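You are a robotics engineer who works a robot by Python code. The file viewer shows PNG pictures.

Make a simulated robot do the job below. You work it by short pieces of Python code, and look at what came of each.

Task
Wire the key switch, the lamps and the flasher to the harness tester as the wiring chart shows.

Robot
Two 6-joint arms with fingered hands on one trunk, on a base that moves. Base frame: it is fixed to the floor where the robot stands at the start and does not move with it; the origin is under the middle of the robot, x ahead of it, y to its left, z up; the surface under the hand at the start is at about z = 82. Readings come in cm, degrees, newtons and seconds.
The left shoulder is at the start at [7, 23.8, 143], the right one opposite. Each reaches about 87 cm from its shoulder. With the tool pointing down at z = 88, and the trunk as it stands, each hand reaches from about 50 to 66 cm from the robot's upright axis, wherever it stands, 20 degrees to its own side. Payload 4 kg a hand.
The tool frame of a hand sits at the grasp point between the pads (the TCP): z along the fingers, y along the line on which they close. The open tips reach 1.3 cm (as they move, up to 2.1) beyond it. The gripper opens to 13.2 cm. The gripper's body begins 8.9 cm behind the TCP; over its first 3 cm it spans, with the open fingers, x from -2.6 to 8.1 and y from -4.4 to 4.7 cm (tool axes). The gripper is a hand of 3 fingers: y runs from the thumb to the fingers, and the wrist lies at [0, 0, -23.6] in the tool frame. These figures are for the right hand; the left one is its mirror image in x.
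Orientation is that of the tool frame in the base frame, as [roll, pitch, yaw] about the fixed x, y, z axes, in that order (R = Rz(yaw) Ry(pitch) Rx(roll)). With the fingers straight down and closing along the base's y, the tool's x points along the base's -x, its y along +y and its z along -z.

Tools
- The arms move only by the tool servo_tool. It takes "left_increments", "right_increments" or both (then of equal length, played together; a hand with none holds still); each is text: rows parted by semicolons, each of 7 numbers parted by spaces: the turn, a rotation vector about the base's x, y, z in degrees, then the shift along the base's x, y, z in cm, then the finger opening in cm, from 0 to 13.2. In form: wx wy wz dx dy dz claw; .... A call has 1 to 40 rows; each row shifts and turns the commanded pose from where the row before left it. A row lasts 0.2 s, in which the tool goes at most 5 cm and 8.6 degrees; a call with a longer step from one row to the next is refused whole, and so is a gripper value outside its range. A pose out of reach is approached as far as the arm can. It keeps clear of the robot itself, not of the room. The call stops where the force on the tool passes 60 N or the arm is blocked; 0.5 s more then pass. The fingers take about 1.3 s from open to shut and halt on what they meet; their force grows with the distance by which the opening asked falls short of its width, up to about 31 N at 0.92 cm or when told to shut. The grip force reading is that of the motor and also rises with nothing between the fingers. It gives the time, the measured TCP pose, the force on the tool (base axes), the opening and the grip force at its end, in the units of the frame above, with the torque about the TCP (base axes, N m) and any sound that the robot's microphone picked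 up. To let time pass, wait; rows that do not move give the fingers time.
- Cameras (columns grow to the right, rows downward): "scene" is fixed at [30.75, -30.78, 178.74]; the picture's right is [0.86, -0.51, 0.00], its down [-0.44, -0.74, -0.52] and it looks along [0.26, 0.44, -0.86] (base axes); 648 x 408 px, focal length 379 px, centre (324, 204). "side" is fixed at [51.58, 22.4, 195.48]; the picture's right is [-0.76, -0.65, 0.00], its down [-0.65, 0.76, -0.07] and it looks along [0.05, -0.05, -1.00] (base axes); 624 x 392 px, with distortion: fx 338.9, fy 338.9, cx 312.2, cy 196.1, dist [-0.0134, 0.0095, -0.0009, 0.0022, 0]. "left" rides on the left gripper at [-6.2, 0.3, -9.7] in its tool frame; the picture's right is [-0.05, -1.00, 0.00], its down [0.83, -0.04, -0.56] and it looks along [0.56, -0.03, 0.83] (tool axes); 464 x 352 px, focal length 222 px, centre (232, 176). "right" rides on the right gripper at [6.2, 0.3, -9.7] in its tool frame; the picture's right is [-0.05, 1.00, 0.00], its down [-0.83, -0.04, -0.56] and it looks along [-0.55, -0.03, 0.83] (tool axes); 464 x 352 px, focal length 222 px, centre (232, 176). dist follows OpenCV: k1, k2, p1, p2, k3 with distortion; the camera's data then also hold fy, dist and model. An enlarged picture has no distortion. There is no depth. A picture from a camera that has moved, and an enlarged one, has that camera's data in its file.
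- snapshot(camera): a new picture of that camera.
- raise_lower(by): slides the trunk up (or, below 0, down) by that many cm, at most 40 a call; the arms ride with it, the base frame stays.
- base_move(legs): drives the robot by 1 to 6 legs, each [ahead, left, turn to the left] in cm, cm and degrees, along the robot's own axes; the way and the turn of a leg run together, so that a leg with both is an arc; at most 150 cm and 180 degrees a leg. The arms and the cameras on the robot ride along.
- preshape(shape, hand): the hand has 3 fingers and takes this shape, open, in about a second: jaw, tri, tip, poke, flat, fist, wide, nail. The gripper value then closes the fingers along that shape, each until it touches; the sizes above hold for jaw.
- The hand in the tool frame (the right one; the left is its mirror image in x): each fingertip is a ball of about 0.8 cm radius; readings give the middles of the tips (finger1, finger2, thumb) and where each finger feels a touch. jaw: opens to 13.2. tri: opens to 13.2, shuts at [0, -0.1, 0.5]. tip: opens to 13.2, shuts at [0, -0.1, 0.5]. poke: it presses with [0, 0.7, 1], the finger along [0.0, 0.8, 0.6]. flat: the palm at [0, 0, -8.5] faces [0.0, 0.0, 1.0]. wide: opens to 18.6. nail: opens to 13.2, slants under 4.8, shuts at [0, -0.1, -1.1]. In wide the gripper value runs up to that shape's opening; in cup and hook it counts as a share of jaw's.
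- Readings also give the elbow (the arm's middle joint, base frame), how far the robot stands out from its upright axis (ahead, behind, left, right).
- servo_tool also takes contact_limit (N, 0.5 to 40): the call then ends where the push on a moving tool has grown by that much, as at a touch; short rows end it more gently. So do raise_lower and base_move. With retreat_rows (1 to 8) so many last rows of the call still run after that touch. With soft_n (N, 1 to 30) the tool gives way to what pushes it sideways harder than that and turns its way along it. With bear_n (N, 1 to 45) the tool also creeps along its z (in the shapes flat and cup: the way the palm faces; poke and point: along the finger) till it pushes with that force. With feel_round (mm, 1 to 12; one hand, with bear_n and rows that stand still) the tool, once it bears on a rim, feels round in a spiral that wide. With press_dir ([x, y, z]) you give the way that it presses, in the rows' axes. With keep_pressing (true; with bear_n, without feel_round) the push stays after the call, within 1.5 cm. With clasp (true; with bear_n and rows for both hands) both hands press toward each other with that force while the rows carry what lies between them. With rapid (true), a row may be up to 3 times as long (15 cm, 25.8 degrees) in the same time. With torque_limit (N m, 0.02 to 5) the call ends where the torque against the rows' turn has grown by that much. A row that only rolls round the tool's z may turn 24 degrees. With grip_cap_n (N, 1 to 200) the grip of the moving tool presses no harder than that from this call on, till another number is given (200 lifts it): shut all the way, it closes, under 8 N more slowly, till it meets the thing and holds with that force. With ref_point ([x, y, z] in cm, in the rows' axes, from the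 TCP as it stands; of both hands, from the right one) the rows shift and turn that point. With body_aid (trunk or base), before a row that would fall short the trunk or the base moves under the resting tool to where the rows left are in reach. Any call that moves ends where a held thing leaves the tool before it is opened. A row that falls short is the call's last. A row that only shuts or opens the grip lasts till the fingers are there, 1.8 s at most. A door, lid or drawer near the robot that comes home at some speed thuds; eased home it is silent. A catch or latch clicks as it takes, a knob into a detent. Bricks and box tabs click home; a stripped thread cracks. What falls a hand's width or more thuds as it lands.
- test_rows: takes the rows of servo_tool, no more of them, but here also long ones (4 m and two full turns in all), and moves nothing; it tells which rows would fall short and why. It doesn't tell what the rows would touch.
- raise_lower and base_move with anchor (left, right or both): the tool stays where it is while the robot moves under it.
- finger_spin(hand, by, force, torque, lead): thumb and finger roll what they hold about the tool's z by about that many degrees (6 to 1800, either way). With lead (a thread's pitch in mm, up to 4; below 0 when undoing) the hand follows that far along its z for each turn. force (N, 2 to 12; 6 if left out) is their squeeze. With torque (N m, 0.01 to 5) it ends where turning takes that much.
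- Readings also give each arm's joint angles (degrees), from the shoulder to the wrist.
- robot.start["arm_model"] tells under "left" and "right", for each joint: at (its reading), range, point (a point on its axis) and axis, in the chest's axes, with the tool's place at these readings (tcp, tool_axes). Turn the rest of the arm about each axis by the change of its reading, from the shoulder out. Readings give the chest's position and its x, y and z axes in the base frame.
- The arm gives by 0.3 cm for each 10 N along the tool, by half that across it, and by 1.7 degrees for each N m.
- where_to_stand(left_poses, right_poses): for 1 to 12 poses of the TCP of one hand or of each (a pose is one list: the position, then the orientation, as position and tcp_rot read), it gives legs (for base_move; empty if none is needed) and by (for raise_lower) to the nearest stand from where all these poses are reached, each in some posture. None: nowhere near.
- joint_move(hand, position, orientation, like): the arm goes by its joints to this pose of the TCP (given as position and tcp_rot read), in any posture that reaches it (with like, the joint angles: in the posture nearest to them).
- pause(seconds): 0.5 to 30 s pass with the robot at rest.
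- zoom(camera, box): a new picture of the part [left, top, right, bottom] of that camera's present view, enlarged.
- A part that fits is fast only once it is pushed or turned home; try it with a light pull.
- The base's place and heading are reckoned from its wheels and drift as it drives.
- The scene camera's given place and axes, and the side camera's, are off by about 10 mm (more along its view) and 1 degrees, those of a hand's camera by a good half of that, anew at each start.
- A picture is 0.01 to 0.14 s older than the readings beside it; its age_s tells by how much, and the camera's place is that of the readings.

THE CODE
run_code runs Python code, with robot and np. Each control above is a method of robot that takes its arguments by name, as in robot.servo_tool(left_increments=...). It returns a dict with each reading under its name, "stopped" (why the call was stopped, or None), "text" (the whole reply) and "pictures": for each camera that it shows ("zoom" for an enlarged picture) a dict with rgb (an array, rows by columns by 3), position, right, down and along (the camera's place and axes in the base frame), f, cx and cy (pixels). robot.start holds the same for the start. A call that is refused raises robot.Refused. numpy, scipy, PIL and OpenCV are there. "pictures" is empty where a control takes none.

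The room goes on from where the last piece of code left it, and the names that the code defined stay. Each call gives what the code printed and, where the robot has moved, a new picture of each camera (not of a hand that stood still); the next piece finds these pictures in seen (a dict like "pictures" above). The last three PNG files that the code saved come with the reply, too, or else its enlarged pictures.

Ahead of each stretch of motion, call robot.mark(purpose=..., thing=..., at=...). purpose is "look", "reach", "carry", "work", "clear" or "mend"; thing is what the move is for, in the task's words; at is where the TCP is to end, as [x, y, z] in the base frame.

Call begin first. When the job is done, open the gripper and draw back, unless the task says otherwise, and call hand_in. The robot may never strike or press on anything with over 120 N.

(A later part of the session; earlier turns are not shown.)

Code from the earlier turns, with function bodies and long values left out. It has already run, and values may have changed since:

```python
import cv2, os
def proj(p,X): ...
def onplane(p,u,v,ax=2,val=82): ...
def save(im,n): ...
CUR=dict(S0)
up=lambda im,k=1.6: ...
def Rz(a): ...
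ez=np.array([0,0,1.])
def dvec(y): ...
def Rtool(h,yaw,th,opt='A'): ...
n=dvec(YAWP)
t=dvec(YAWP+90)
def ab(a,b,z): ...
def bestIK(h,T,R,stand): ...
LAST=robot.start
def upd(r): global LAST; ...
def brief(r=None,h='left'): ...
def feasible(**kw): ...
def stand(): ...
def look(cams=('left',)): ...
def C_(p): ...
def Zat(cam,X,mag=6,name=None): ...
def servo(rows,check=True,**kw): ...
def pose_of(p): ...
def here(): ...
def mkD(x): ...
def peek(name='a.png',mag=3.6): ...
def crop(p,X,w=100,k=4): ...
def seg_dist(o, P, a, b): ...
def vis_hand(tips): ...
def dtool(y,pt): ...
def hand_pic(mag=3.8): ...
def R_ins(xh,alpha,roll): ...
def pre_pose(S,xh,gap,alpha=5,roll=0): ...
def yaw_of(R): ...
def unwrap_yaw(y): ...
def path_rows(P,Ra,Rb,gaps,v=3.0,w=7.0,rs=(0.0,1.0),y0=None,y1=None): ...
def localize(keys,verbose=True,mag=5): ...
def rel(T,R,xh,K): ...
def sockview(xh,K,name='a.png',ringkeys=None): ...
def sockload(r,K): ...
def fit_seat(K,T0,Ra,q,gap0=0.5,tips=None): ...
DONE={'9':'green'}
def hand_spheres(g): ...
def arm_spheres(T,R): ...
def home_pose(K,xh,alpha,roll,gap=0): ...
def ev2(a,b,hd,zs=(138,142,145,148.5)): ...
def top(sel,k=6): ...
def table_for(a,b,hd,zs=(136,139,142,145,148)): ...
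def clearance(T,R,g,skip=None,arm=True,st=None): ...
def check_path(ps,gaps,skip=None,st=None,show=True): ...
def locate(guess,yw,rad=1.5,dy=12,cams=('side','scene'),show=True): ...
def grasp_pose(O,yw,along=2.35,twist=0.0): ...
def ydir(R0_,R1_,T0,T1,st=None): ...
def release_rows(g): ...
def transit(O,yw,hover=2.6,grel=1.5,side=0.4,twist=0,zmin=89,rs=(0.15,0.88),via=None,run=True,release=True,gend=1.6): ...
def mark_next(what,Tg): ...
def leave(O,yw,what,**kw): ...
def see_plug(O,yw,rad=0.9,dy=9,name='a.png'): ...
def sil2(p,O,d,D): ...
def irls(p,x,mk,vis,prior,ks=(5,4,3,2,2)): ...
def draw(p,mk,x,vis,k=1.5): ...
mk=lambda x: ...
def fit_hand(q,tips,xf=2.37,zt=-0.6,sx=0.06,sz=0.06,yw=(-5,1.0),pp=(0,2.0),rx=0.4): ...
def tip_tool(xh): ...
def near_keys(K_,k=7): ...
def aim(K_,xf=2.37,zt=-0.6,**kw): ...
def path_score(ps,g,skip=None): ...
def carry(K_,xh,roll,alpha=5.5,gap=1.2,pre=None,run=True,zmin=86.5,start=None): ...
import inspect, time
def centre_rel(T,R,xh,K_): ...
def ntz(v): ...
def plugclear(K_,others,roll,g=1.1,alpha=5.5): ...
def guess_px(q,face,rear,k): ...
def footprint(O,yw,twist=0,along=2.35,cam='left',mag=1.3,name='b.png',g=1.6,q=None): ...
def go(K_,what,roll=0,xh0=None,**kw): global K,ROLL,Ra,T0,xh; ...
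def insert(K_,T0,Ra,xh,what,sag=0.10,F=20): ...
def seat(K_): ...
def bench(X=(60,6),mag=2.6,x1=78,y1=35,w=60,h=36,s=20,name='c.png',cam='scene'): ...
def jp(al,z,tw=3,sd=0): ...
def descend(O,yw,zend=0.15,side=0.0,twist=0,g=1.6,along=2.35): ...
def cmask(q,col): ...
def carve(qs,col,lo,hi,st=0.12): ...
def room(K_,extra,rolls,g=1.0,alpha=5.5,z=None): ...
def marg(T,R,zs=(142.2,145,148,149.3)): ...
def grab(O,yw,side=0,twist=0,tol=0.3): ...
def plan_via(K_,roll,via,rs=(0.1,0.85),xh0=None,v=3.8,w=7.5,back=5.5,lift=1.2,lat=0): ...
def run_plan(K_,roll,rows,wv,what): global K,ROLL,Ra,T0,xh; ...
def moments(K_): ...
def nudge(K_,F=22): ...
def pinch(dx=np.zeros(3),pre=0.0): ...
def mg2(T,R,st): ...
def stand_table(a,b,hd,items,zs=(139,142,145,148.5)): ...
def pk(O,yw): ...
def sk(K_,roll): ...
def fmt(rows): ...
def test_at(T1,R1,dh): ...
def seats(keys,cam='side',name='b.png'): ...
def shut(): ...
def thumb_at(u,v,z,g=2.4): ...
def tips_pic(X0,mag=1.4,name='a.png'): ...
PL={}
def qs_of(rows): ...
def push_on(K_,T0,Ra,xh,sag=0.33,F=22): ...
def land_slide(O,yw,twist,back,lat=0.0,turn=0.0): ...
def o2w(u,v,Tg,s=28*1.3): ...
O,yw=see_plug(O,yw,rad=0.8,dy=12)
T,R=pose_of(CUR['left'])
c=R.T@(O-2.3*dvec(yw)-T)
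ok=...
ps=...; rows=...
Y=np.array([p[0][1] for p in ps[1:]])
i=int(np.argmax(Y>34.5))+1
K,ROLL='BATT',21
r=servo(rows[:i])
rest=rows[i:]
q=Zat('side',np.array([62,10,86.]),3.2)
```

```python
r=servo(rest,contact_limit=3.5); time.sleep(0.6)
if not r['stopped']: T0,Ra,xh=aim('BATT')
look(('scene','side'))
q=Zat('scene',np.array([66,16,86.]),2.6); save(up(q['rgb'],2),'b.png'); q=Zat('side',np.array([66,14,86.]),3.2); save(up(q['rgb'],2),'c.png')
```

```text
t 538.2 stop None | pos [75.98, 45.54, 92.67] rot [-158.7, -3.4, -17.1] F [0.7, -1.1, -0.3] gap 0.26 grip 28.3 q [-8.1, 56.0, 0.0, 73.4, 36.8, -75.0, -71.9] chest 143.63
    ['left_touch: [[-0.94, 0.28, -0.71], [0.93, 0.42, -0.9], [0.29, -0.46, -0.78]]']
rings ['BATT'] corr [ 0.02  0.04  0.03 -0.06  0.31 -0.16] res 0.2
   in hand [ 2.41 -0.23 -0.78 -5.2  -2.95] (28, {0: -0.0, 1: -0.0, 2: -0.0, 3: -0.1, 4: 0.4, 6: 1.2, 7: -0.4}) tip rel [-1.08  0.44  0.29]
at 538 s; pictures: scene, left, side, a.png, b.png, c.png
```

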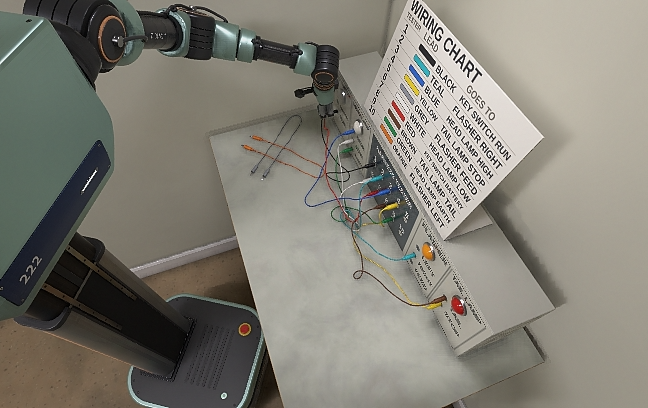

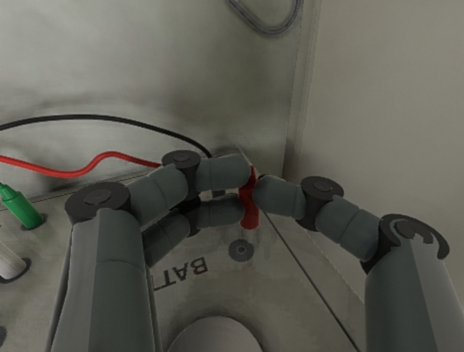

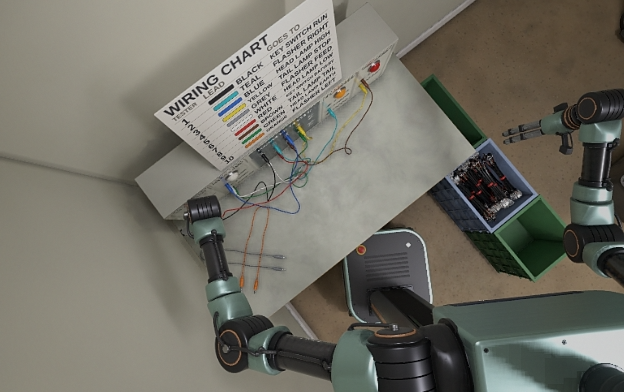

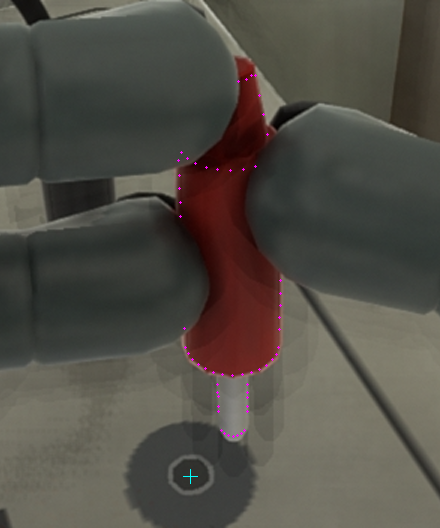

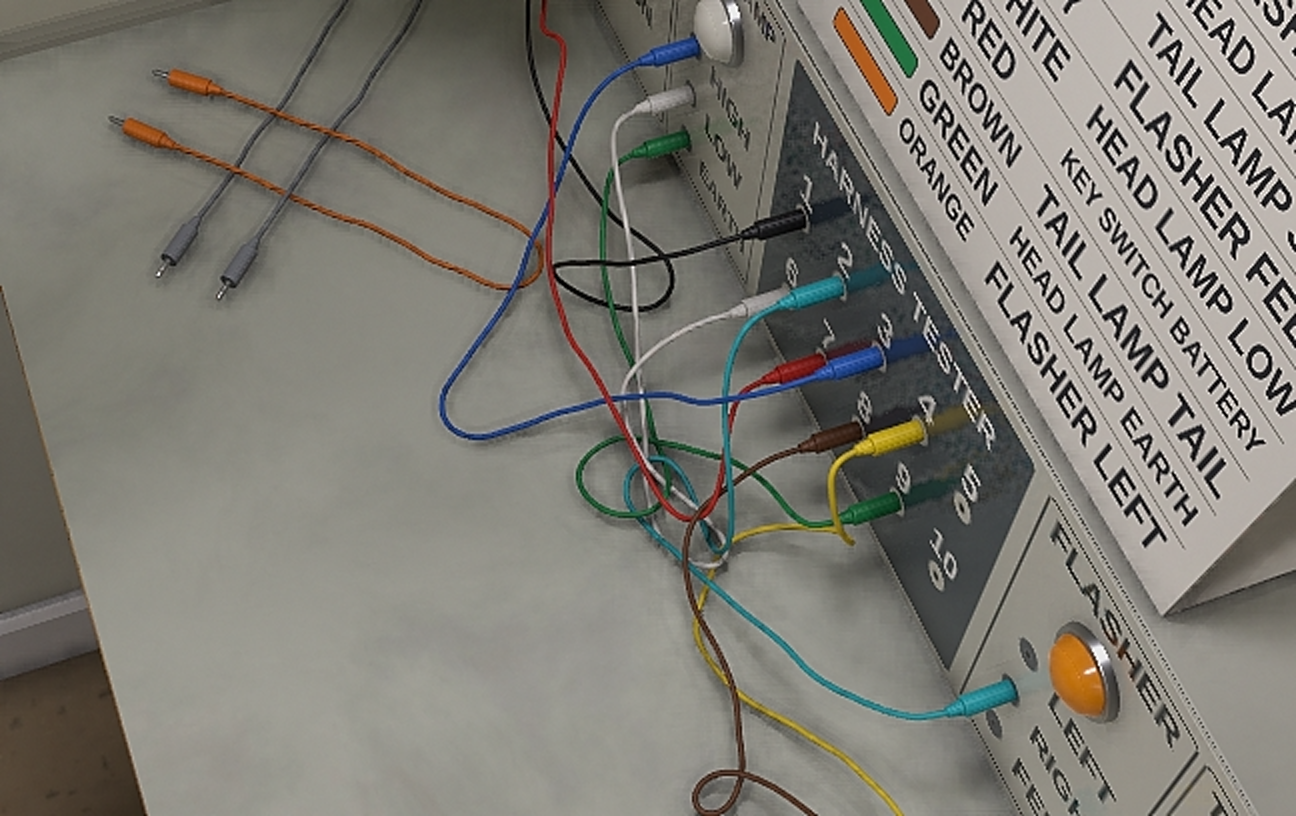

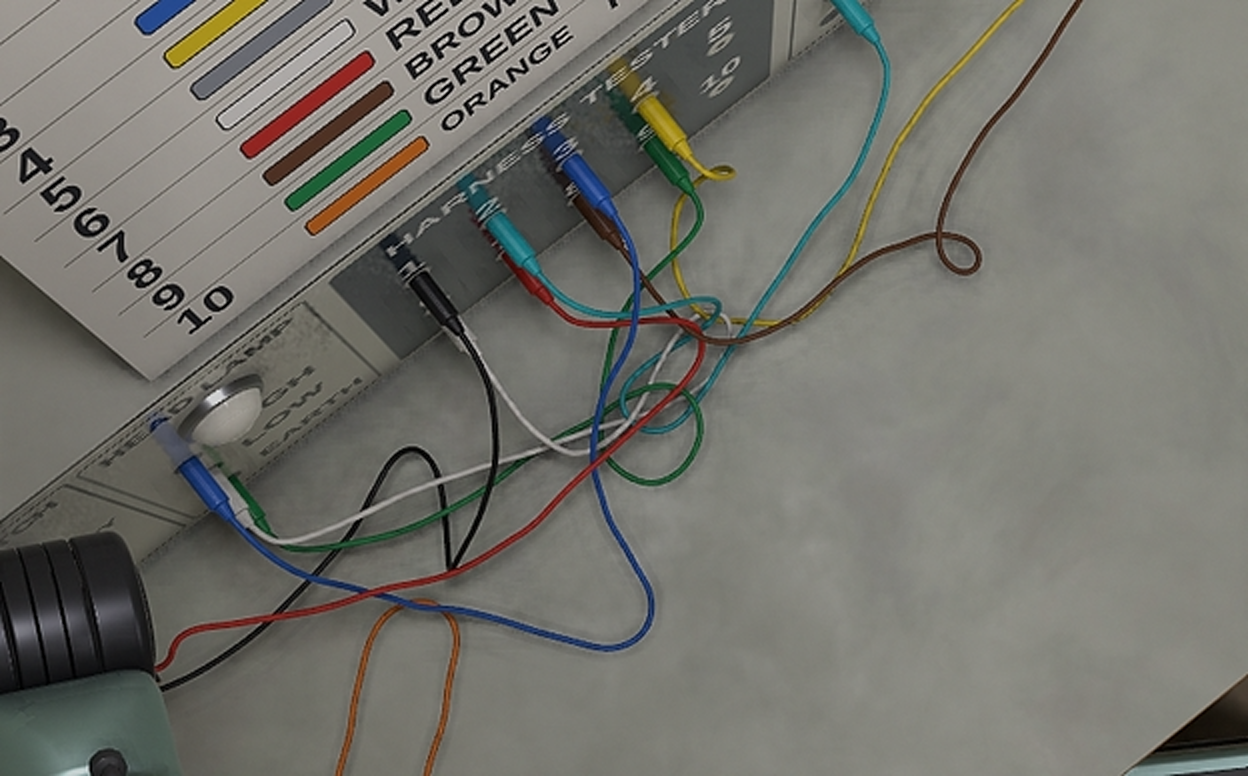

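```python
ok=insert(K,T0,Ra,xh,'red lead plug into key switch BATTERY',sag=0.33,F=22); print(ok)
```

```text
tip [-1.08  0.44  0.29] centre [-4.86  0.62 -0.24] lateral after entry [ 0.   -0.19  0.86]
t 539.3 stop None | pos [77.33, 44.86, 92.37] rot [-158.7, -3.3, -16.9] F [-1.8, 0.7, -1.2] gap 0.25 grip 27.8 q [-2.9, 53.2, 0.0, 69.3, 33.6, -76.1, -75.1] chest 143.63
    ['left_touch: [[-0.91, 0.32, -0.64], [0.99, 0.39, -0.88], [0.21, -0.55, -0.86]]']
   load n,t,z [-1.9  0.4 -1.2]  moment at socket n,t,z [-0.03 -0.03 -0.  ]
   depth 0.37 moved t,z -0.43 -0.3
t 541.0 stop None | pos [78.55, 44.63, 92.88] rot [-158.8, -2.7, -16.7] F [-16.8, 2.0, -2.7] gap 0.03 grip 27.8 q [2.8, 51.2, 0.0, 64.5, 31.1, -77.5, -78.8] chest 143.62
    ['left_touch: [[-0.93, 0.28, -0.57], [1.1, 0.41, -0.61], [0.2, -0.52, -0.61]]', 'heard: snap']
   load n,t,z [-16.9  -1.   -2.7]  moment at socket n,t,z [-0.03  0.05  0.03]
   depth 1.61 moved t,z -0.44 0.21
True
at 541 s; pictures: scene, left, side
```

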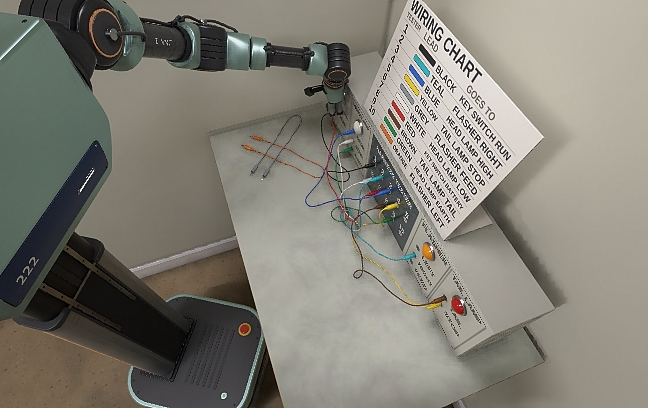

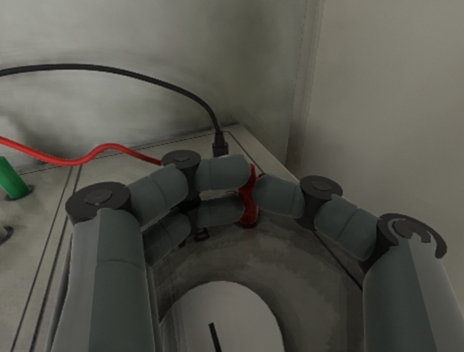

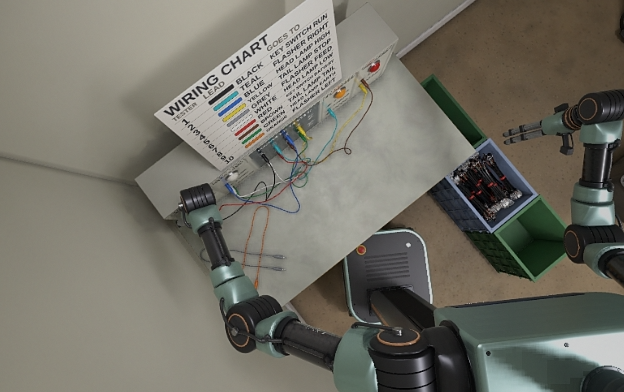

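```python
DONE['BATT']='red'
for k in ('orange0','orange1','grey0','grey1'): PL[k]=locate(*PL[k],rad=1.2,dy=8,cams=('scene',),show=False)
room('FEED',['10','LEFT'],(-10,-5,0),g=0.5); room('10',['5'],(8,12,14,16),g=0.3); room('5',['10'],(-5,0,5,10),g=0.5); room('5',['10','LEFT'],(-5,0,5),g=0.5); room('LEFT',['10','5'],(10,15,20,25),g=0.5)
def tab(a,b,hd,items,zs=(143.5,146,148.8)):
    out=[]
    for nm,poses in items:
        m=[]
        for z in zs:
            st=[*ab(a,b,0)[:2],z,hd]; v=min(mg2(T,R,st) for T,R in poses); w=min(clearance(T,R,1.6,st=st)['wall'] for T,R in poses)
            m.append('x' if v<-50 else f"{v:.0f}"+(f"/w{w:.1f}" if w<4 else ''))
        out.append(nm+':'+','.join(m))
    print((a,b,hd),'; '.join(out))
it=[(k,pk(*PL[k])) for k in ('orange0','orange1','grey0','grey1')]+[(k,sk(k,r_)) for k,r_ in (('10',14),('LEFT',17),('FEED',-5),('5',3))]
for b,hd in ((18,-42.5),(14,-45),(10.3,-47.8),(10.3,-43),(6,-43),(6,-39),(2,-38)): tab(1.7,b,hd,it)
```

```text
locate scene [54.59 53.93 82.49] 128.6 4.9 0.25
   locate scene [50.53 51.68 82.49] 121.5 6.3 0.22
   locate scene [50.69 37.71 82.49] 215.6 4.7 0.22
   locate scene [48.33 40.96 82.49] 214.8 4.6 0.19
FEED ['10', 'LEFT'] roll -10 {'panel': 0.54, 'chart': 1.49, 'table': 2.89, 'lamp': 0.64, 'plugs': -0.25} [-2, None, None]
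FEED ['10', 'LEFT'] roll -5 {'panel': 0.54, 'chart': 1.56, 'table': 3.05, 'lamp': 0.11, 'plugs': -0.29} [None, None, None]
FEED ['10', 'LEFT'] roll 0 {'panel': 0.54, 'chart': 1.58, 'table': 3.06, 'lamp': -0.26, 'plugs': -0.41} [None, None, None]
10 ['5'] roll 8 {'panel': 0.54, 'chart': 0.77, 'table': 5.45, 'lamp': 3.11, 'plugs': -0.31} [17, -1, None]
10 ['5'] roll 12 {'panel': 0.54, 'chart': 0.62, 'table': 5.31, 'lamp': 2.51, 'plugs': -0.12} [9, None, None]
10 ['5'] roll 14 {'panel': 0.54, 'chart': 1.74, 'table': 5.2, 'lamp': 2.23, 'plugs': 0.04} [4, None, None]
10 ['5'] roll 16 {'panel': 0.54, 'chart': 1.7, 'table': 5.09, 'lamp': 1.97, 'plugs': -0.07} [None, None, None]
5 ['10'] roll -5 {'panel': 0.57, 'chart': 1.48, 'table': 12.57, 'lamp': 2.81, 'plugs': -0.09} [26, 31, 31]
5 ['10'] roll 0 {'panel': 0.57, 'chart': 1.53, 'table': 12.58, 'lamp': 2.4, 'plugs': 0.13} [24, 29, 29]
5 ['10'] roll 5 {'panel': 0.57, 'chart': 1.56, 'table': 12.5, 'lamp': 2.06, 'plugs': 0.39} [23, 28, 25]
5 ['10'] roll 10 {'panel': 0.57, 'chart': 1.57, 'table': 12.41, 'lamp': 1.82, 'plugs': 0.66} [22, 26, 18]
5 ['10', 'LEFT'] roll -5 {'panel': 0.57, 'chart': 1.48, 'table': 12.57, 'lamp': 2.81, 'plugs': -0.09} [26, 31, 31]
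5 ['10', 'LEFT'] roll 0 {'panel': 0.57, 'chart': 1.53, 'table': 12.58, 'lamp': 2.4, 'plugs': 0.13} [24, 29, 29]
5 ['10', 'LEFT'] roll 5 {'panel': 0.57, 'chart': 1.56, 'table': 12.5, 'lamp': 2.06, 'plugs': 0.39} [23, 28, 25]
LEFT ['10', '5'] roll 10 {'panel': 0.55, 'chart': 1.2, 'table': 10.91, 'lamp': 0.21, 'plugs': 2.47} [1, None, None]
LEFT ['10', '5'] roll 15 {'panel': 0.54, 'chart': 1.19, 'table': 10.63, 'lamp': 0.46, 'plugs': 2.8} [None, None, None]
LEFT ['10', '5'] roll 20 {'panel': 0.54, 'chart': 1.16, 'table': 10.35, 'lamp': 0.7, 'plugs': 2.85} [None, None, None]
LEFT ['10', '5'] roll 25 {'panel': 0.54, 'chart': 1.63, 'table': 10.07, 'lamp': 0.87, 'plugs': 2.76} [None, None, None]
(1.7, 18, -42.5) orange0:10/w-2.3,19/w-1.5,27/w0.2; orange1:3/w-2.6,12/w-2.2,20/w-0.7; grey0:-6/w-0.7,-0/w1.0,6/w3.0; grey1:-6/w-2.2,-2/w-0.9,5/w1.0; 10:x,x,x; LEFT:x,x,x; FEED:x,x,x; 5:17,17,16
(1.7, 14, -45) orange0:4/w0.3,15/w0.3,24/w0.3; orange1:-5/w2.2,6/w2.2,16/w3.4; grey0:-8/w2.8,0/w3.7,7; grey1:-4/w2.4,-0/w2.6,8; 10:19,9,x; LEFT:11,x,x; FEED:13,x,x; 5:17,21,24
(1.7, 10.3, -47.8) orange0:3/w0.5,13/w0.5,20/w0.5; orange1:-8/w3.5,3/w3.5,13/w3.5; grey0:-6,4,12; grey1:-9,3,12; 10:24,26,13; LEFT:15,17,13; FEED:26,18,-4; 5:17,21,26
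(1.7, 10.3, -43) orange0:11/w0.3,21/w0.4,23/w0.4; orange1:-2/w3.4,10/w3.4,19/w3.4; grey0:0,7,14; grey1:-1,9,17; 10:20,15,x; LEFT:12,10,x; FEED:18,3,x; 5:17,21,26
(1.7, 6, -43) orange0:16/w0.5,18/w0.6,x; orange1:1/w3.5,12/w3.5,22/w3.6; grey0:7,16,23; grey1:-2,9,18; 10:25,24,11; LEFT:16,16,14; FEED:25,16,x; 5:18,22,27
(1.7, 6, -39) orange0:20/w0.4,20/w0.5,-0/w0.7; orange1:8/w3.5,19/w3.5,28/w3.5; grey0:13,18,24; grey1:7,17,24; 10:21,15,x; LEFT:11,12,x; FEED:18,3,x; 5:18,22,26
(1.7, 2, -38) orange0:13/w0.7,x,x; orange1:15/w3.6,25/w3.7,14/w3.8; grey0:17,25,32; grey1:9,18,27; 10:24,21,5; LEFT:15,15,12; FEED:23,11,x; 5:18,22,27
at 541 s; pictures: 1648_zoom.png, 1650_zoom.png, 1652_zoom.png
```

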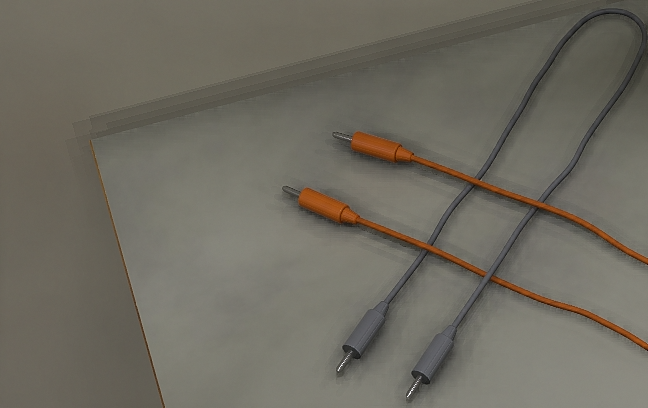

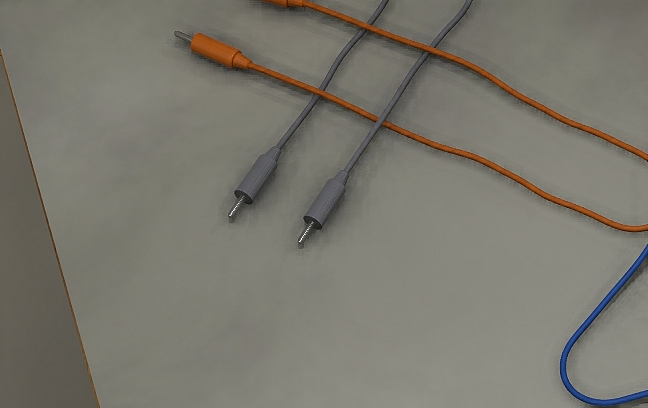

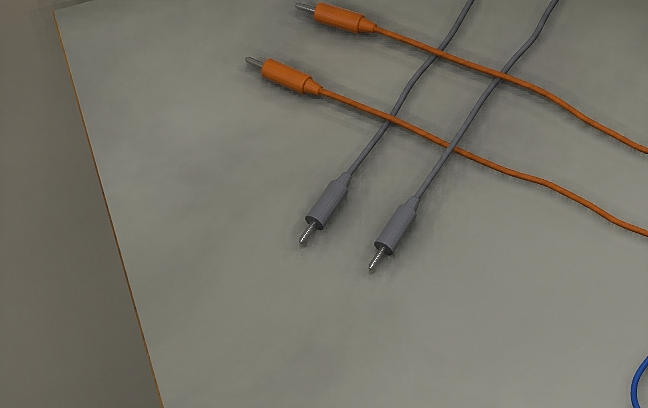

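```python
look(('side','scene'))
c=C_(CUR['side']); im=up(CUR['side']['rgb'],2.5).copy()
def boxpts(x,y,hd,z,L=(24,-26),W=23.5):
    return np.array([[x+u*np.cos(np.radians(hd))-v*np.sin(np.radians(hd)),y+u*np.sin(np.radians(hd))+v*np.cos(np.radians(hd)),z] for u,v in ((L[0],W),(L[0],-W),(L[1],-W),(L[1],W))])
st=stand()
for (x,y,hd),col in (((4.8,17.47,-42.5),(255,0,255)),((*ab(1.7,5,0)[:2],-42.5),(255,255,0))):
    for z in (0,25):
        cv2.polylines(im,[(proj(c,boxpts(x,y,hd,z))*2.5).astype(np.int32)],True,col,1)
save(im[300:980,700:1560],'a.png')
save(up(CUR['scene']['rgb'],2),'b.png')
```

```text
at 541 s; pictures: a.png, b.png
```

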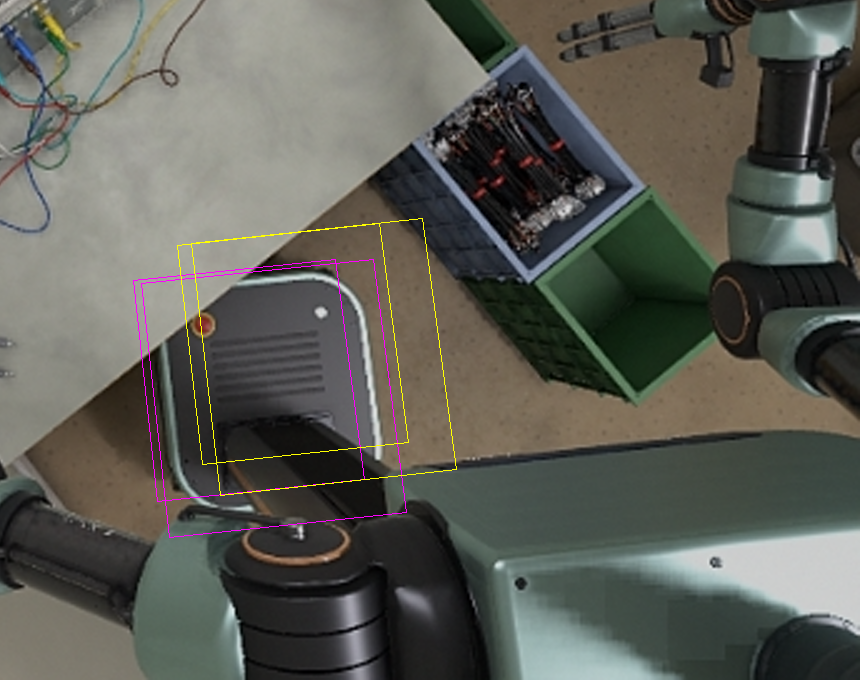

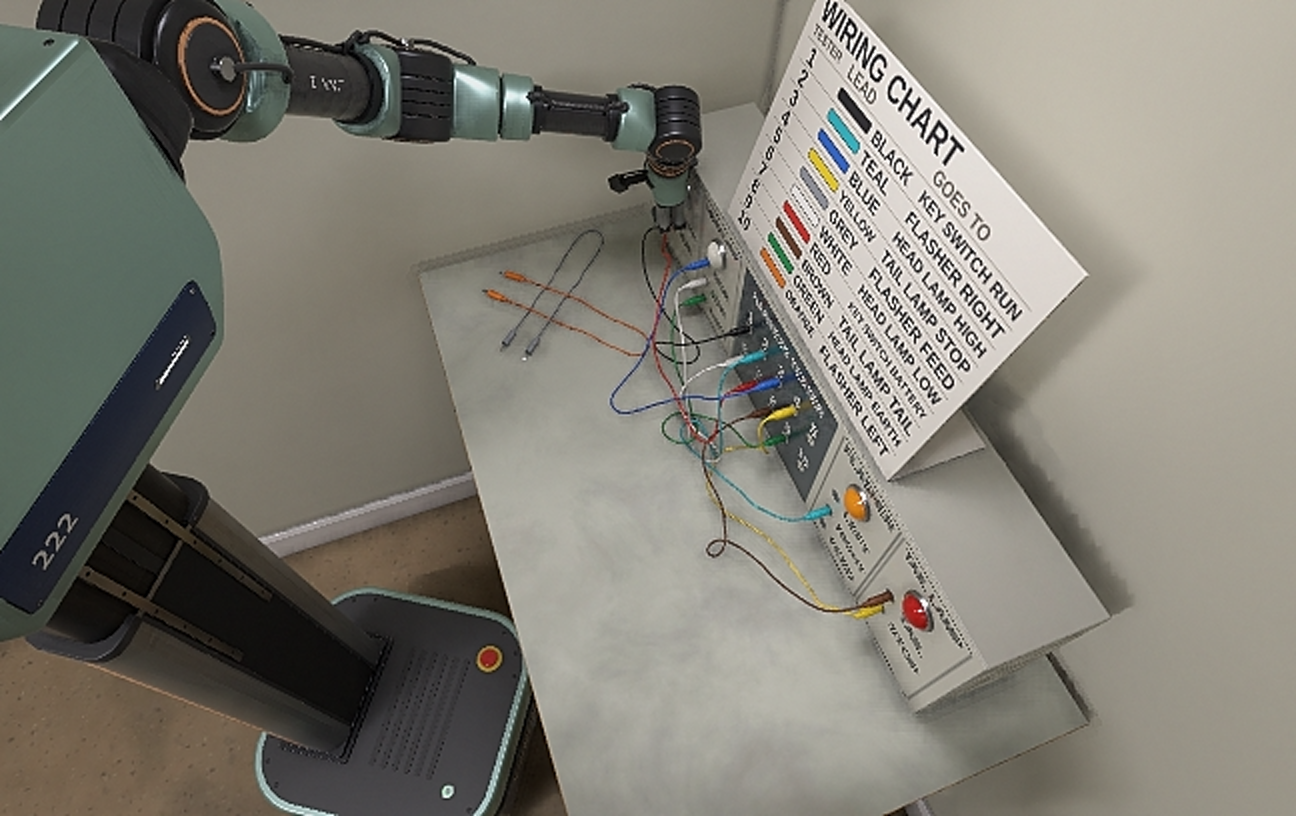

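```python
for u,v in ((372,182),(458,277),(545,378)):
    X=onplane(c,(u+700)/2.5,(v+300)/2.5,2,0); print('crate foot a,b',round(X@n,1),round(X@t,1))
for z in (20,30):
    for u,v in ((352,283),(366,310),(380,440),(165,350),(290,270)):
        X=onplane(c,(u+700)/2.5,(v+300)/2.5,2,z); d=X[:2]-[4.8,17.47]; h=np.radians(-42.5); print(z,'base b-b0',round(d@t[:2],1),'ahead,left',round(d[0]*np.cos(h)+d[1]*np.sin(h),1),round(-d[0]*np.sin(h)+d[1]*np.cos(h),1))
for b,hd in ((7,-43),(7,-44.5),(8,-44)): tab(1.7,b,hd,it,zs=(143.5,145.5,147.5))
for b,hd in ((7,-43),(8,-42)): tab(4,b,hd,it,zs=(143.5,145.5,147.5))
```

```text
crate foot a,b 18.0 -32.6
crate foot a,b -11.2 -34.1
crate foot a,b -41.1 -34.8
20 base b-b0 -27.4 ahead,left 19.4 -20.2
20 base b-b0 -26.2 ahead,left 13.6 -22.4
20 base b-b0 -11.6 ahead,left -12.8 -21.8
20 base b-b0 11.5 ahead,left 9.8 19.8
20 base b-b0 -19.1 ahead,left 23.4 -7.8
30 base b-b0 -25.1 ahead,left 20.0 -17.1
30 base b-b0 -23.9 ahead,left 14.5 -19.1
30 base b-b0 -10.1 ahead,left -10.4 -18.5
30 base b-b0 11.6 ahead,left 11.0 20.6
30 base b-b0 -17.2 ahead,left 23.8 -5.4
(1.7, 7, -43) orange0:15/w0.5,23/w0.5,15/w0.6; orange1:0/w3.5,9/w3.5,17/w3.5; grey0:7,13,18; grey1:-2,8,14; 10:24,24,16; LEFT:15,15,15; FEED:24,17,4; 5:18,21,24
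(1.7, 7, -44.5) orange0:12/w0.5,21/w0.5,14/w0.6; orange1:-2/w3.5,7/w3.5,15/w3.5; grey0:4,12,18; grey1:-5,5,12; 10:25,26,20; LEFT:16,17,17; FEED:26,20,9; 5:18,21,24
(1.7, 8, -44) orange0:11/w0.5,20/w0.5,19/w0.5; orange1:-2/w3.5,7/w3.5,15/w3.5; grey0:4,10,15; grey1:-3,6,13; 10:24,24,16; LEFT:15,15,15; FEED:24,17,4; 5:17,21,24
(4, 7, -43) orange0:8/w0.5,16/w0.5,22/w0.6; orange1:-5/w3.5,5/w3.5,12/w3.5; grey0:1,9,14; grey1:-7,3,10; 10:23,23,22; LEFT:14,14,14; FEED:23,23,20; 5:16,19,23
(4, 8, -42) orange0:8/w0.4,17/w0.4,24/w0.5; orange1:-4/w3.4,5/w3.4,13/w3.5; grey0:-0,7,13; grey1:-4,5,12; 10:21,20,20; LEFT:11,11,11; FEED:21,20,16; 5:16,19,23
at 541 s; pictures: none, as the robot has not moved
```

```python
for a_,b,hd in ((0,5,-41),(-1,5,-42.5),(-2,6,-43),(0,4,-40),(-2,5,-42.5)): tab(a_,b,hd,it,zs=(143.6,))
for a_,b,hd in ((0,5,-41),(-1,5,-42.5)):
    st=[*ab(a_,b,0)[:2],143.6,hd]
    for k in ('orange1','grey0','grey1'):
        print(k,[bestIK('left',T,R,st)[0].round(0).astype(int).tolist() for T,R in pk(*PL[k])])
    print([None if s is None else s[0].round(0).astype(int).tolist() for s in [bestIK('left',np.array(p,float),Rtool('left',y,0),st) for p,y in (((46,44,88),120),((44,36,89),100),((44,25,89),60),((46,12,89),20),((54,-9,90),-10),((52,42,88),200))]])
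```

```text
(0, 5, -41) orange0:20/w0.6; orange1:11/w3.5; grey0:16; grey1:7; 10:22; LEFT:16; FEED:14; 5:19
(-1, 5, -42.5) orange0:16/w0.6; orange1:11/w3.6; grey0:15; grey1:6; 10:20; LEFT:18; FEED:11; 5:20
(-2, 6, -43) orange0:17/w0.6; orange1:12/w3.5; grey0:17; grey1:8; 10:13; LEFT:11; FEED:-2; 5:21
(0, 4, -40) orange0:16/w0.6; orange1:14/w3.6; grey0:18; grey1:9; 10:22; LEFT:16; FEED:14; 5:19
(-2, 5, -42.5) orange0:12/w0.6; orange1:14/w3.6; grey0:18; grey1:9; 10:13; LEFT:13; FEED:0; 5:21
orange1 [[-45, 60, 0, 60, 95, -38, 27], [-55, 67, 0, 66, 103, -33, 30]]
grey0 [[-42, 59, 0, 77, 71, -42, 149], [-50, 67, 0, 82, 76, -37, 155]]
grey1 [[-49, 61, 0, 76, 77, -36, 145], [-59, 70, 0, 82, 84, -29, 150]]
[None, None, [-56, 70, 0, 116, 45, -49, 44], [-23, 30, 0, 113, 28, -87, -18], [14, 1, 0, 81, 1, -96, -59], None]
orange1 [[-45, 59, 0, 57, 97, -38, 25], [-55, 66, 0, 64, 106, -33, 27]]
grey0 [[-42, 59, 0, 75, 74, -41, 148], [-51, 67, 0, 80, 79, -36, 153]]
grey1 [[-50, 61, 0, 75, 80, -35, 144], [-60, 70, 0, 80, 87, -28, 148]]
[None, None, [-59, 75, 0, 115, 47, -44, 48], [-24, 34, 0, 112, 30, -85, -15], [15, 4, 0, 81, 4, -95, -58], None]
at 541 s; pictures: none, as the robot has not moved
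```

```python
mid=[('m%d'%i,[(np.array(p,float),Rtool('left',y,0))]) for i,(p,y) in enumerate((((47,45,85.5),120),((46,35,86.5),100),((47,25,88.5),60),((53,40,86.5),200),((58,36,90),60)))]
for a_,b,hd in ((3,5,-41),(4,5,-42.5),(3,4,-42.5),(4,4,-40),(2.5,4.5,-42.5)): tab(a_,b,hd,it+mid,zs=(147,148.8))
```

```text
(3, 5, -41) orange0:13/w0.6,-7/w0.8; orange1:17/w3.6,23/w3.6; grey0:20,24; grey1:13,19; 10:23,17; LEFT:14,14; FEED:17,5; 5:23,26; m0:1,8; m1:5,11; m2:19,22; m3:12,18; m4:11,19
(4, 5, -42.5) orange0:16/w0.7,1/w0.8; orange1:13/w3.6,19/w3.6; grey0:15,20; grey1:9,15; 10:24,24; LEFT:15,15; FEED:24,17; 5:23,26; m0:-2,5; m1:1,7; m2:15,18; m3:7,13; m4:6,16
(3, 4, -42.5) orange0:5/w0.8,x; orange1:16/w3.7,22/w3.7; grey0:17,22; grey1:11,17; 10:26,22; LEFT:17,17; FEED:21,12; 5:23,26; m0:-0,6; m1:1,7; m2:14,18; m3:9,15; m4:8,16
(4, 4, -40) orange0:12/w0.7,x; orange1:17/w3.6,23/w3.6; grey0:19,24; grey1:13,18; 10:23,22; LEFT:13,13; FEED:22,12; 5:22,26; m0:1,8; m1:4,10; m2:18,21; m3:12,18; m4:11,18
(2.5, 4.5, -42.5) orange0:6/w0.7,x; orange1:16/w3.6,23/w3.7; grey0:18,23; grey1:12,17; 10:25,18; LEFT:17,16; FEED:18,7; 5:23,26; m0:0,7; m1:3,9; m2:16,20; m3:10,17; m4:9,17
at 541 s; pictures: none, as the robot has not moved
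```

```python
T,R=here()
P=[T,T-1.6*n+0.3*ez,T-4.5*n+0.9*ez,np.array([69.5,44.0,92.3]),np.array([66.0,42.5,90.3])]
Re=Rz(10)@R
rows,ps=path_rows(P,R,Re,1.6,v=3.4,w=7.8,rs=(0.3,1.0),y0=yaw_of(R),y1=yaw_of(R)+10)
wv=check_path(ps,[1.6]*len(rows),skip='BATT'); rows=release_rows(1.3)+rows
print(feasible(left_increments=fmt(rows))[0]); qs_of(rows)
st=stand(); x0,y0_,h0=LAST['robot x, y, heading']; d=ab(4,5,0)[:2]-np.array([x0,y0_]); ang=np.radians(h0)
leg=[float(d[0]*np.cos(ang)+d[1]*np.sin(ang)),float(-d[0]*np.sin(ang)+d[1]*np.cos(ang)),0.0]; print(d,leg)
for f_ in (0,0.5,1):
    print({k:round(float(v),1) for k,v in clearance(ps[-1][0]+np.r_[d*f_,5],Re,1.6,st=[st[0]+d[0]*f_,st[1]+d[1]*f_,st[2]+5,st[3]]).items()})
```

```text
path 7 rows {'panel': 0.9, 'chart': 1.5, 'wall': 2.9, 'table': 7.6, 'lamp': 1.2, 'plugs': 3.1, 'ik': 25.0, 'jump': 9}
True
[78.1 44.7 92.8] [  3.  51.   0.  64.  31. -77. -79.]
[77.8 44.8 92.8] [  2.  51.   0.  65.  31. -77. -78.]
[77.8 44.8 92.8] [  2.  51.   0.  65.  31. -77. -78.]
[77.1 44.9 93. ] [ -0.  52.   0.  67.  33. -77. -77.]
[75.2 45.3 93.4] [ -7.  56.   0.  74.  37. -77. -72.]
[72.4 45.5 93.7] [-16.  60.   0.  82.  41. -76. -64.]
[69.8 44.6 92.8] [-19.  60.   0.  86.  40. -77. -57.]
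[67.3 43.6 91.7] [-21.  57.   0.  89.  38. -79. -51.]
[65.7 42.9 90.7] [-21.  55.   0.  90.  36. -80. -49.]
[65.2 42.7 90.3] [-21.  54.   0.  91.  35. -81. -48.]
[  0.04 -13.26] [8.98859495689794, -9.753524961482505, 0.0]
{'panel': 11.5, 'chart': 12.4, 'wall': 3.5, 'table': 12.6, 'lamp': 10.9, 'plugs': 8.6, 'ik': 30.8}
{'panel': 10.3, 'chart': 11.2, 'wall': 10.0, 'table': 12.6, 'lamp': 8.7, 'plugs': 7.0, 'ik': 30.8}
{'panel': 9.1, 'chart': 10.0, 'wall': 16.5, 'table': 12.6, 'lamp': 8.5, 'plugs': 6.3, 'ik': 30.8}
at 541 s; pictures: scene, side
```

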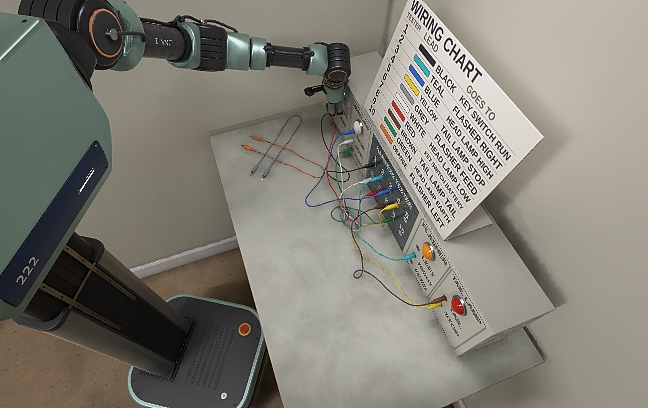

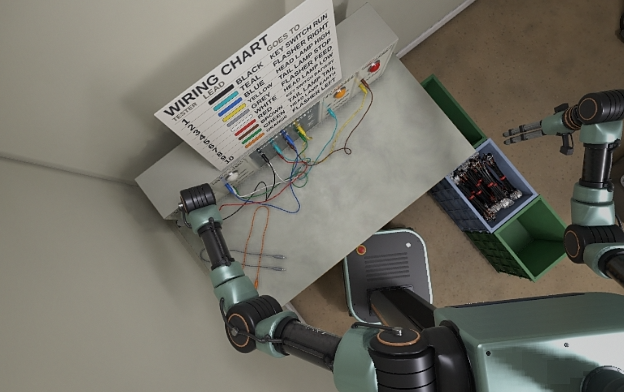

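```python
robot.mark(purpose='clear',thing='red lead plug',at=[66.0,42.5,90.3])
r=servo(rows)
if not r['stopped']:
    robot.mark(purpose='reach',thing='orange lead plug',at=[51.8,49.7,81.6])
    r=upd(robot.raise_lower(by=5.0)); brief(r)
    r=upd(robot.base_move(legs=[leg])); brief(r); print(r['robot x, y, heading'],r['stopped'],stand())
seats(list(DONE),name='a.png')
bench((56,40),2.4,x1=78,y1=64,w=48,h=40,s=22,name='c.png',cam='scene')
```

```text
t 543.6 stop None | pos [66.1, 42.27, 90.61] rot [-158.7, -3.5, -6.8] F [0.1, -0.4, 0.7] gap 1.7 grip 0.1 q [-22.0, 55.1, 0.0, 91.9, 35.3, -80.3, -46.7] chest 143.7
t 544.8 stop None | pos [66.04, 42.21, 95.57] rot [-158.7, -3.5, -6.8] F [0.4, 0.3, -0.2] gap 1.7 grip 0.1 q [-22.1, 55.3, 0.0, 92.0, 35.5, -80.2, -46.7] chest 148.4
t 546.7 stop None | pos [66.08, 29.0, 95.5] rot [-158.6, -3.5, -6.7] F [0.1, 0.1, 0.2] gap 1.73 grip 0.0 q [-22.2, 55.5, 0.0, 92.2, 35.6, -80.3, -46.5] chest 148.5
[5.14, 4.5, -42.4] None [5.53, 3.95, 148.5, -42.4]
at 547 s; pictures: scene, right, left, side, a.png, c.png
```

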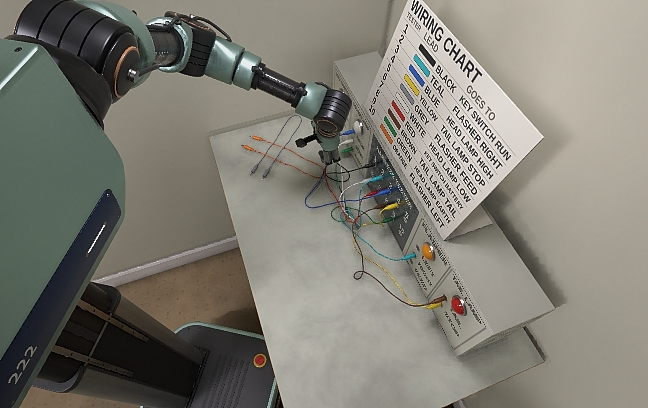

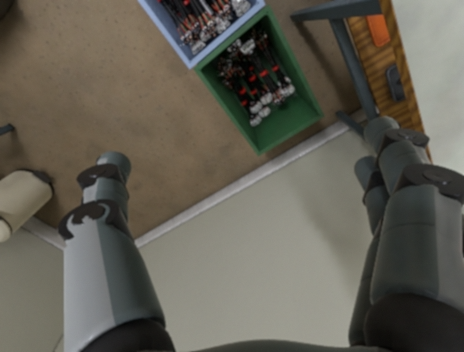

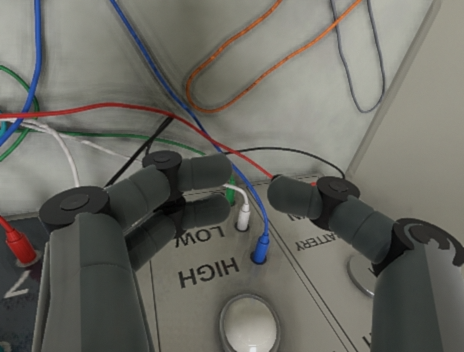

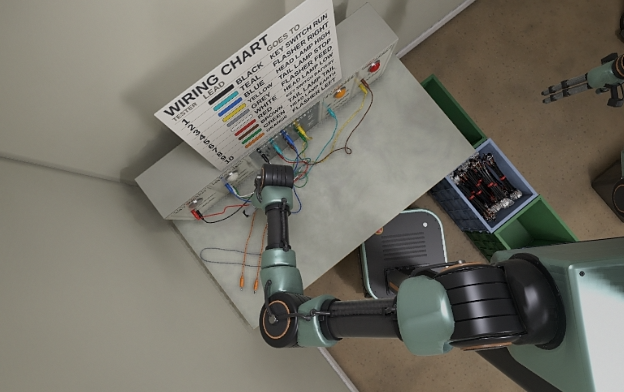

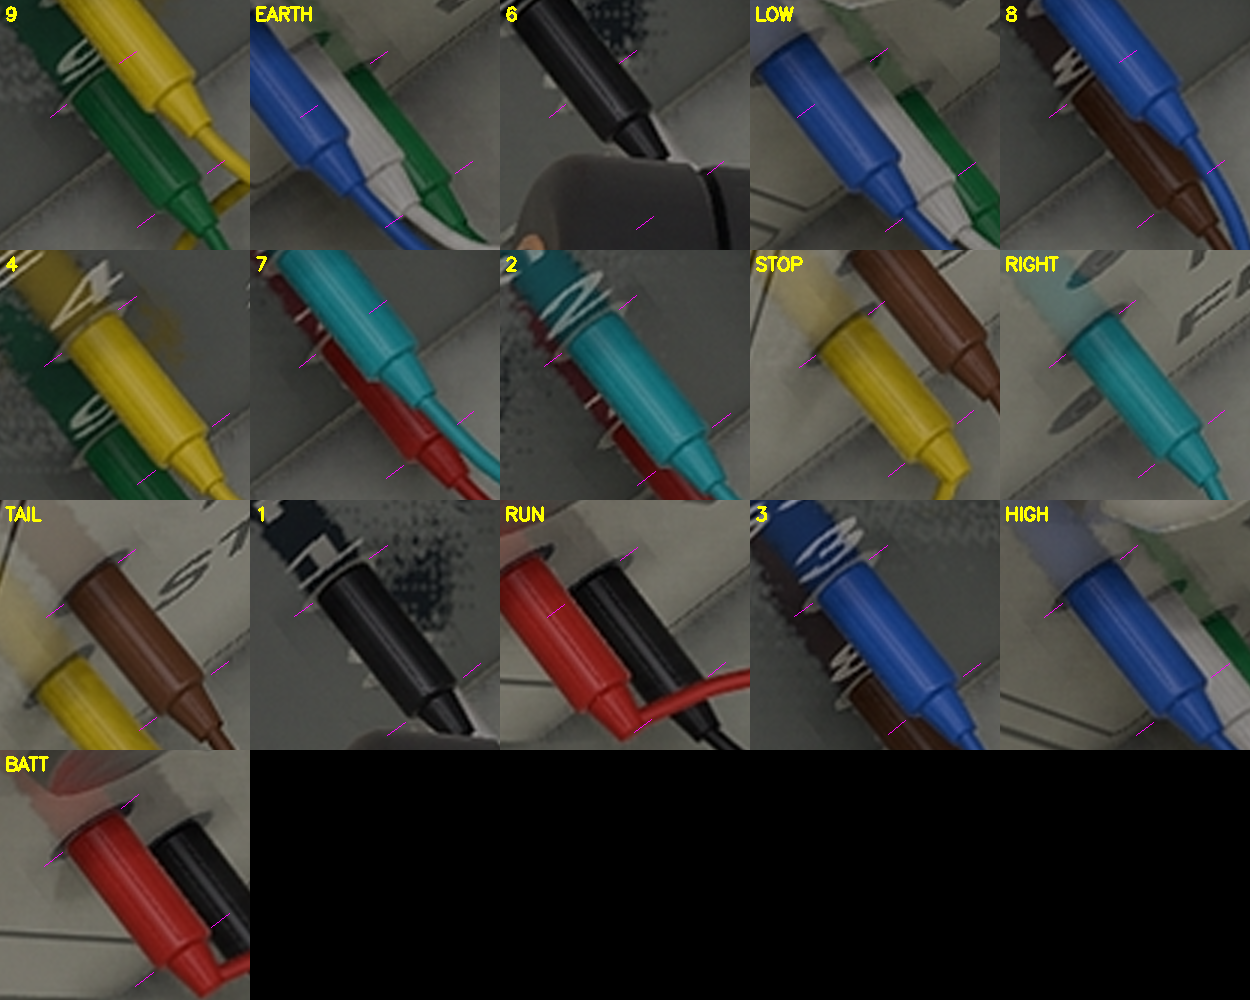

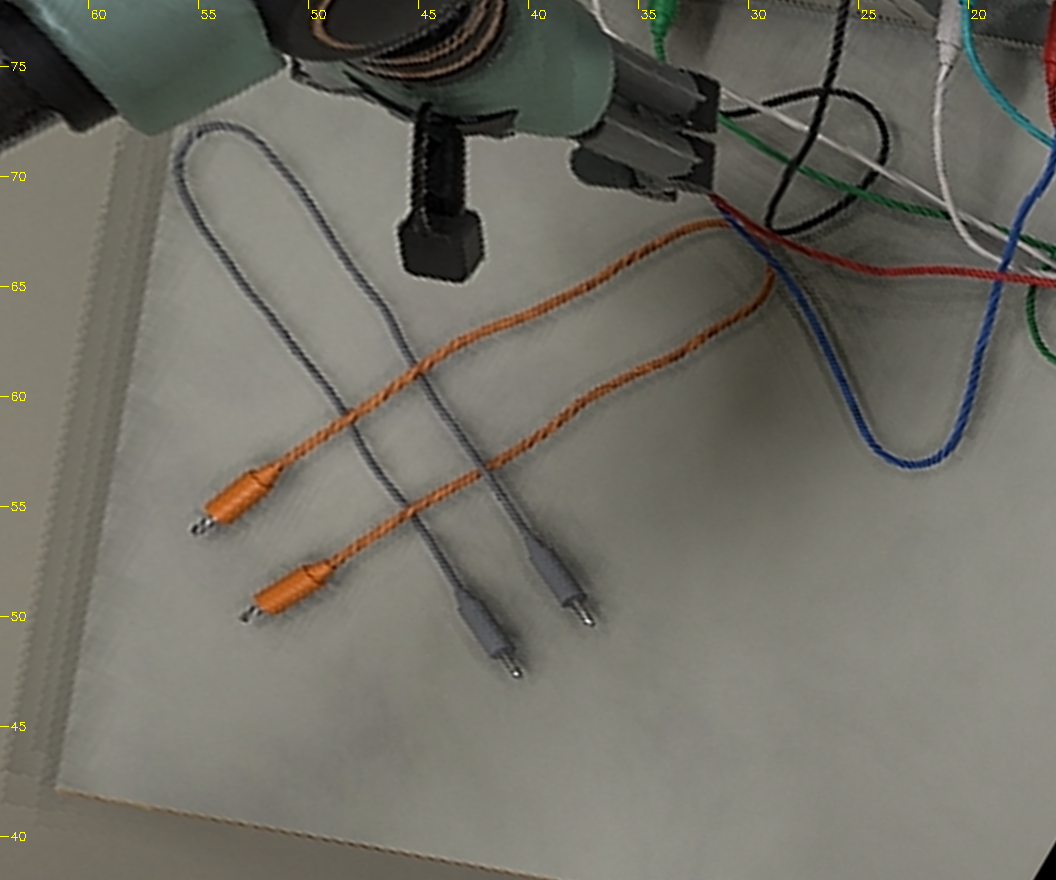

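```python
O,yw=locate(*PL['grey1'],rad=1.0,dy=8,cams=('scene',),show=False)
Ob_=O-1.3*dvec(yw)
via=[(62,32,93),(57.5,37.5,89.3),(53.5,42,85.8)]
rows,Tg=transit(Ob_,yw,hover=2.0,grel=1.6,side=0,twist=6,via=via,run=False,release=False,rs=(0.0,0.95)); print(feasible(left_increments=fmt(rows))); qs_of(rows)
```

```text
locate scene [48.32 40.92 82.49] 215.5 3.9 0.28
   path 33 rows {'panel': 9.1, 'chart': 9.3, 'wall': 10.0, 'table': 2.0, 'lamp': 7.9, 'plugs': 6.2, 'ik': 12.2, 'jump': 9}
(True, 'every row is in reach\nleft fingertips at the last pose, as now bent (base frame): [[51.0, 45.1, 84.7], [49.2, 43.5, 84.8], [52.4, 41.7, 84.8]]')
[66.1 29.2 95.5] [-21.  55.   0.  91.  35. -81. -47.]
[65.5 29.6 95.1] [-21.  55.   0.  90.  37. -81. -43.]
[64.6 30.1 94.7] [-21.  55.   0.  88.  39. -81. -37.]
[63.9 30.5 94.2] [-21.  55.   0.  87.  42. -81. -32.]
[63.3 31.  93.9] [-21.  55.   0.  85.  45. -81. -26.]
[62.7 31.4 93.5] [-22.  56.   0.  84.  48. -80. -20.]
[62.2 31.8 93.2] [-22.  57.   0.  82.  52. -79. -15.]
[61.8 32.2 92.8] [-23.  57.   0.  80.  55. -78.  -9.]
[61.4 32.6 92.5] [-24.  58.   0.  79.  59. -76.  -4.]
[61.  33.  92.2] [-25.  59.   0.  78.  62. -74.   1.]
[60.6 33.5 91.9] [-27.  60.   0.  77.  66. -72.   7.]
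[60.2 33.9 91.7] [-29.  61.   0.  76.  70. -69.  12.]
[59.9 34.4 91.4] [-31.  62.   0.  75.  73. -66.  18.]
[59.6 34.8 91.1] [-33.  63.   0.  74.  77. -64.  23.]
[59.2 35.2 90.8] [-35.  63.   0.  74.  80. -60.  28.]
[58.9 35.7 90.5] [-37.  64.   0.  74.  83. -57.  34.]
[58.6 36.1 90.2] [-40.  65.   0.  74.  86. -54.  40.]
[58.3 36.5 90. ] [-42.  65.   0.  74.  89. -51.  46.]
[57.9 37.  89.7] [-44.  66.   0.  74.  91. -48.  52.]
[57.6 37.4 89.4] [-46.  66.   0.  75.  93. -45.  58.]
[57.2 37.8 89.1] [-48.  66.   0.  75.  94. -42.  65.]
[56.9 38.3 88.8] [-50.  66.   0.  75.  94. -39.  72.]
[56.5 38.7 88.5] [-51.  66.   0.  76.  94. -37.  79.]
[56.2 39.2 88.2] [-52.  66.   0.  76.  94. -35.  87.]
[55.8 39.7 87.8] [-53.  65.   0.  76.  92. -33.  95.]
[55.4 40.2 87.5] [-54.  64.   0.  76.  91. -32. 104.]
[54.9 40.7 87.1] [-54.  63.   0.  76.  89. -31. 112.]
[54.5 41.2 86.7] [-54.  62.   0.  76.  86. -31. 121.]
[53.9 41.7 86.2] [-53.  61.   0.  76.  84. -31. 129.]
[53.3 42.1 85.6] [-53.  60.   0.  75.  81. -31. 137.]
[52.6 42.5 84.9] [-52.  58.   0.  74.  79. -32. 145.]
[51.8 42.9 84.1] [-51.  56.   0.  73.  78. -32. 147.]
[51.3 43.  83.6] [-50.  55.   0.  72.  77. -32. 146.]
at 547 s; pictures: scene, side, 1685_zoom.png
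```

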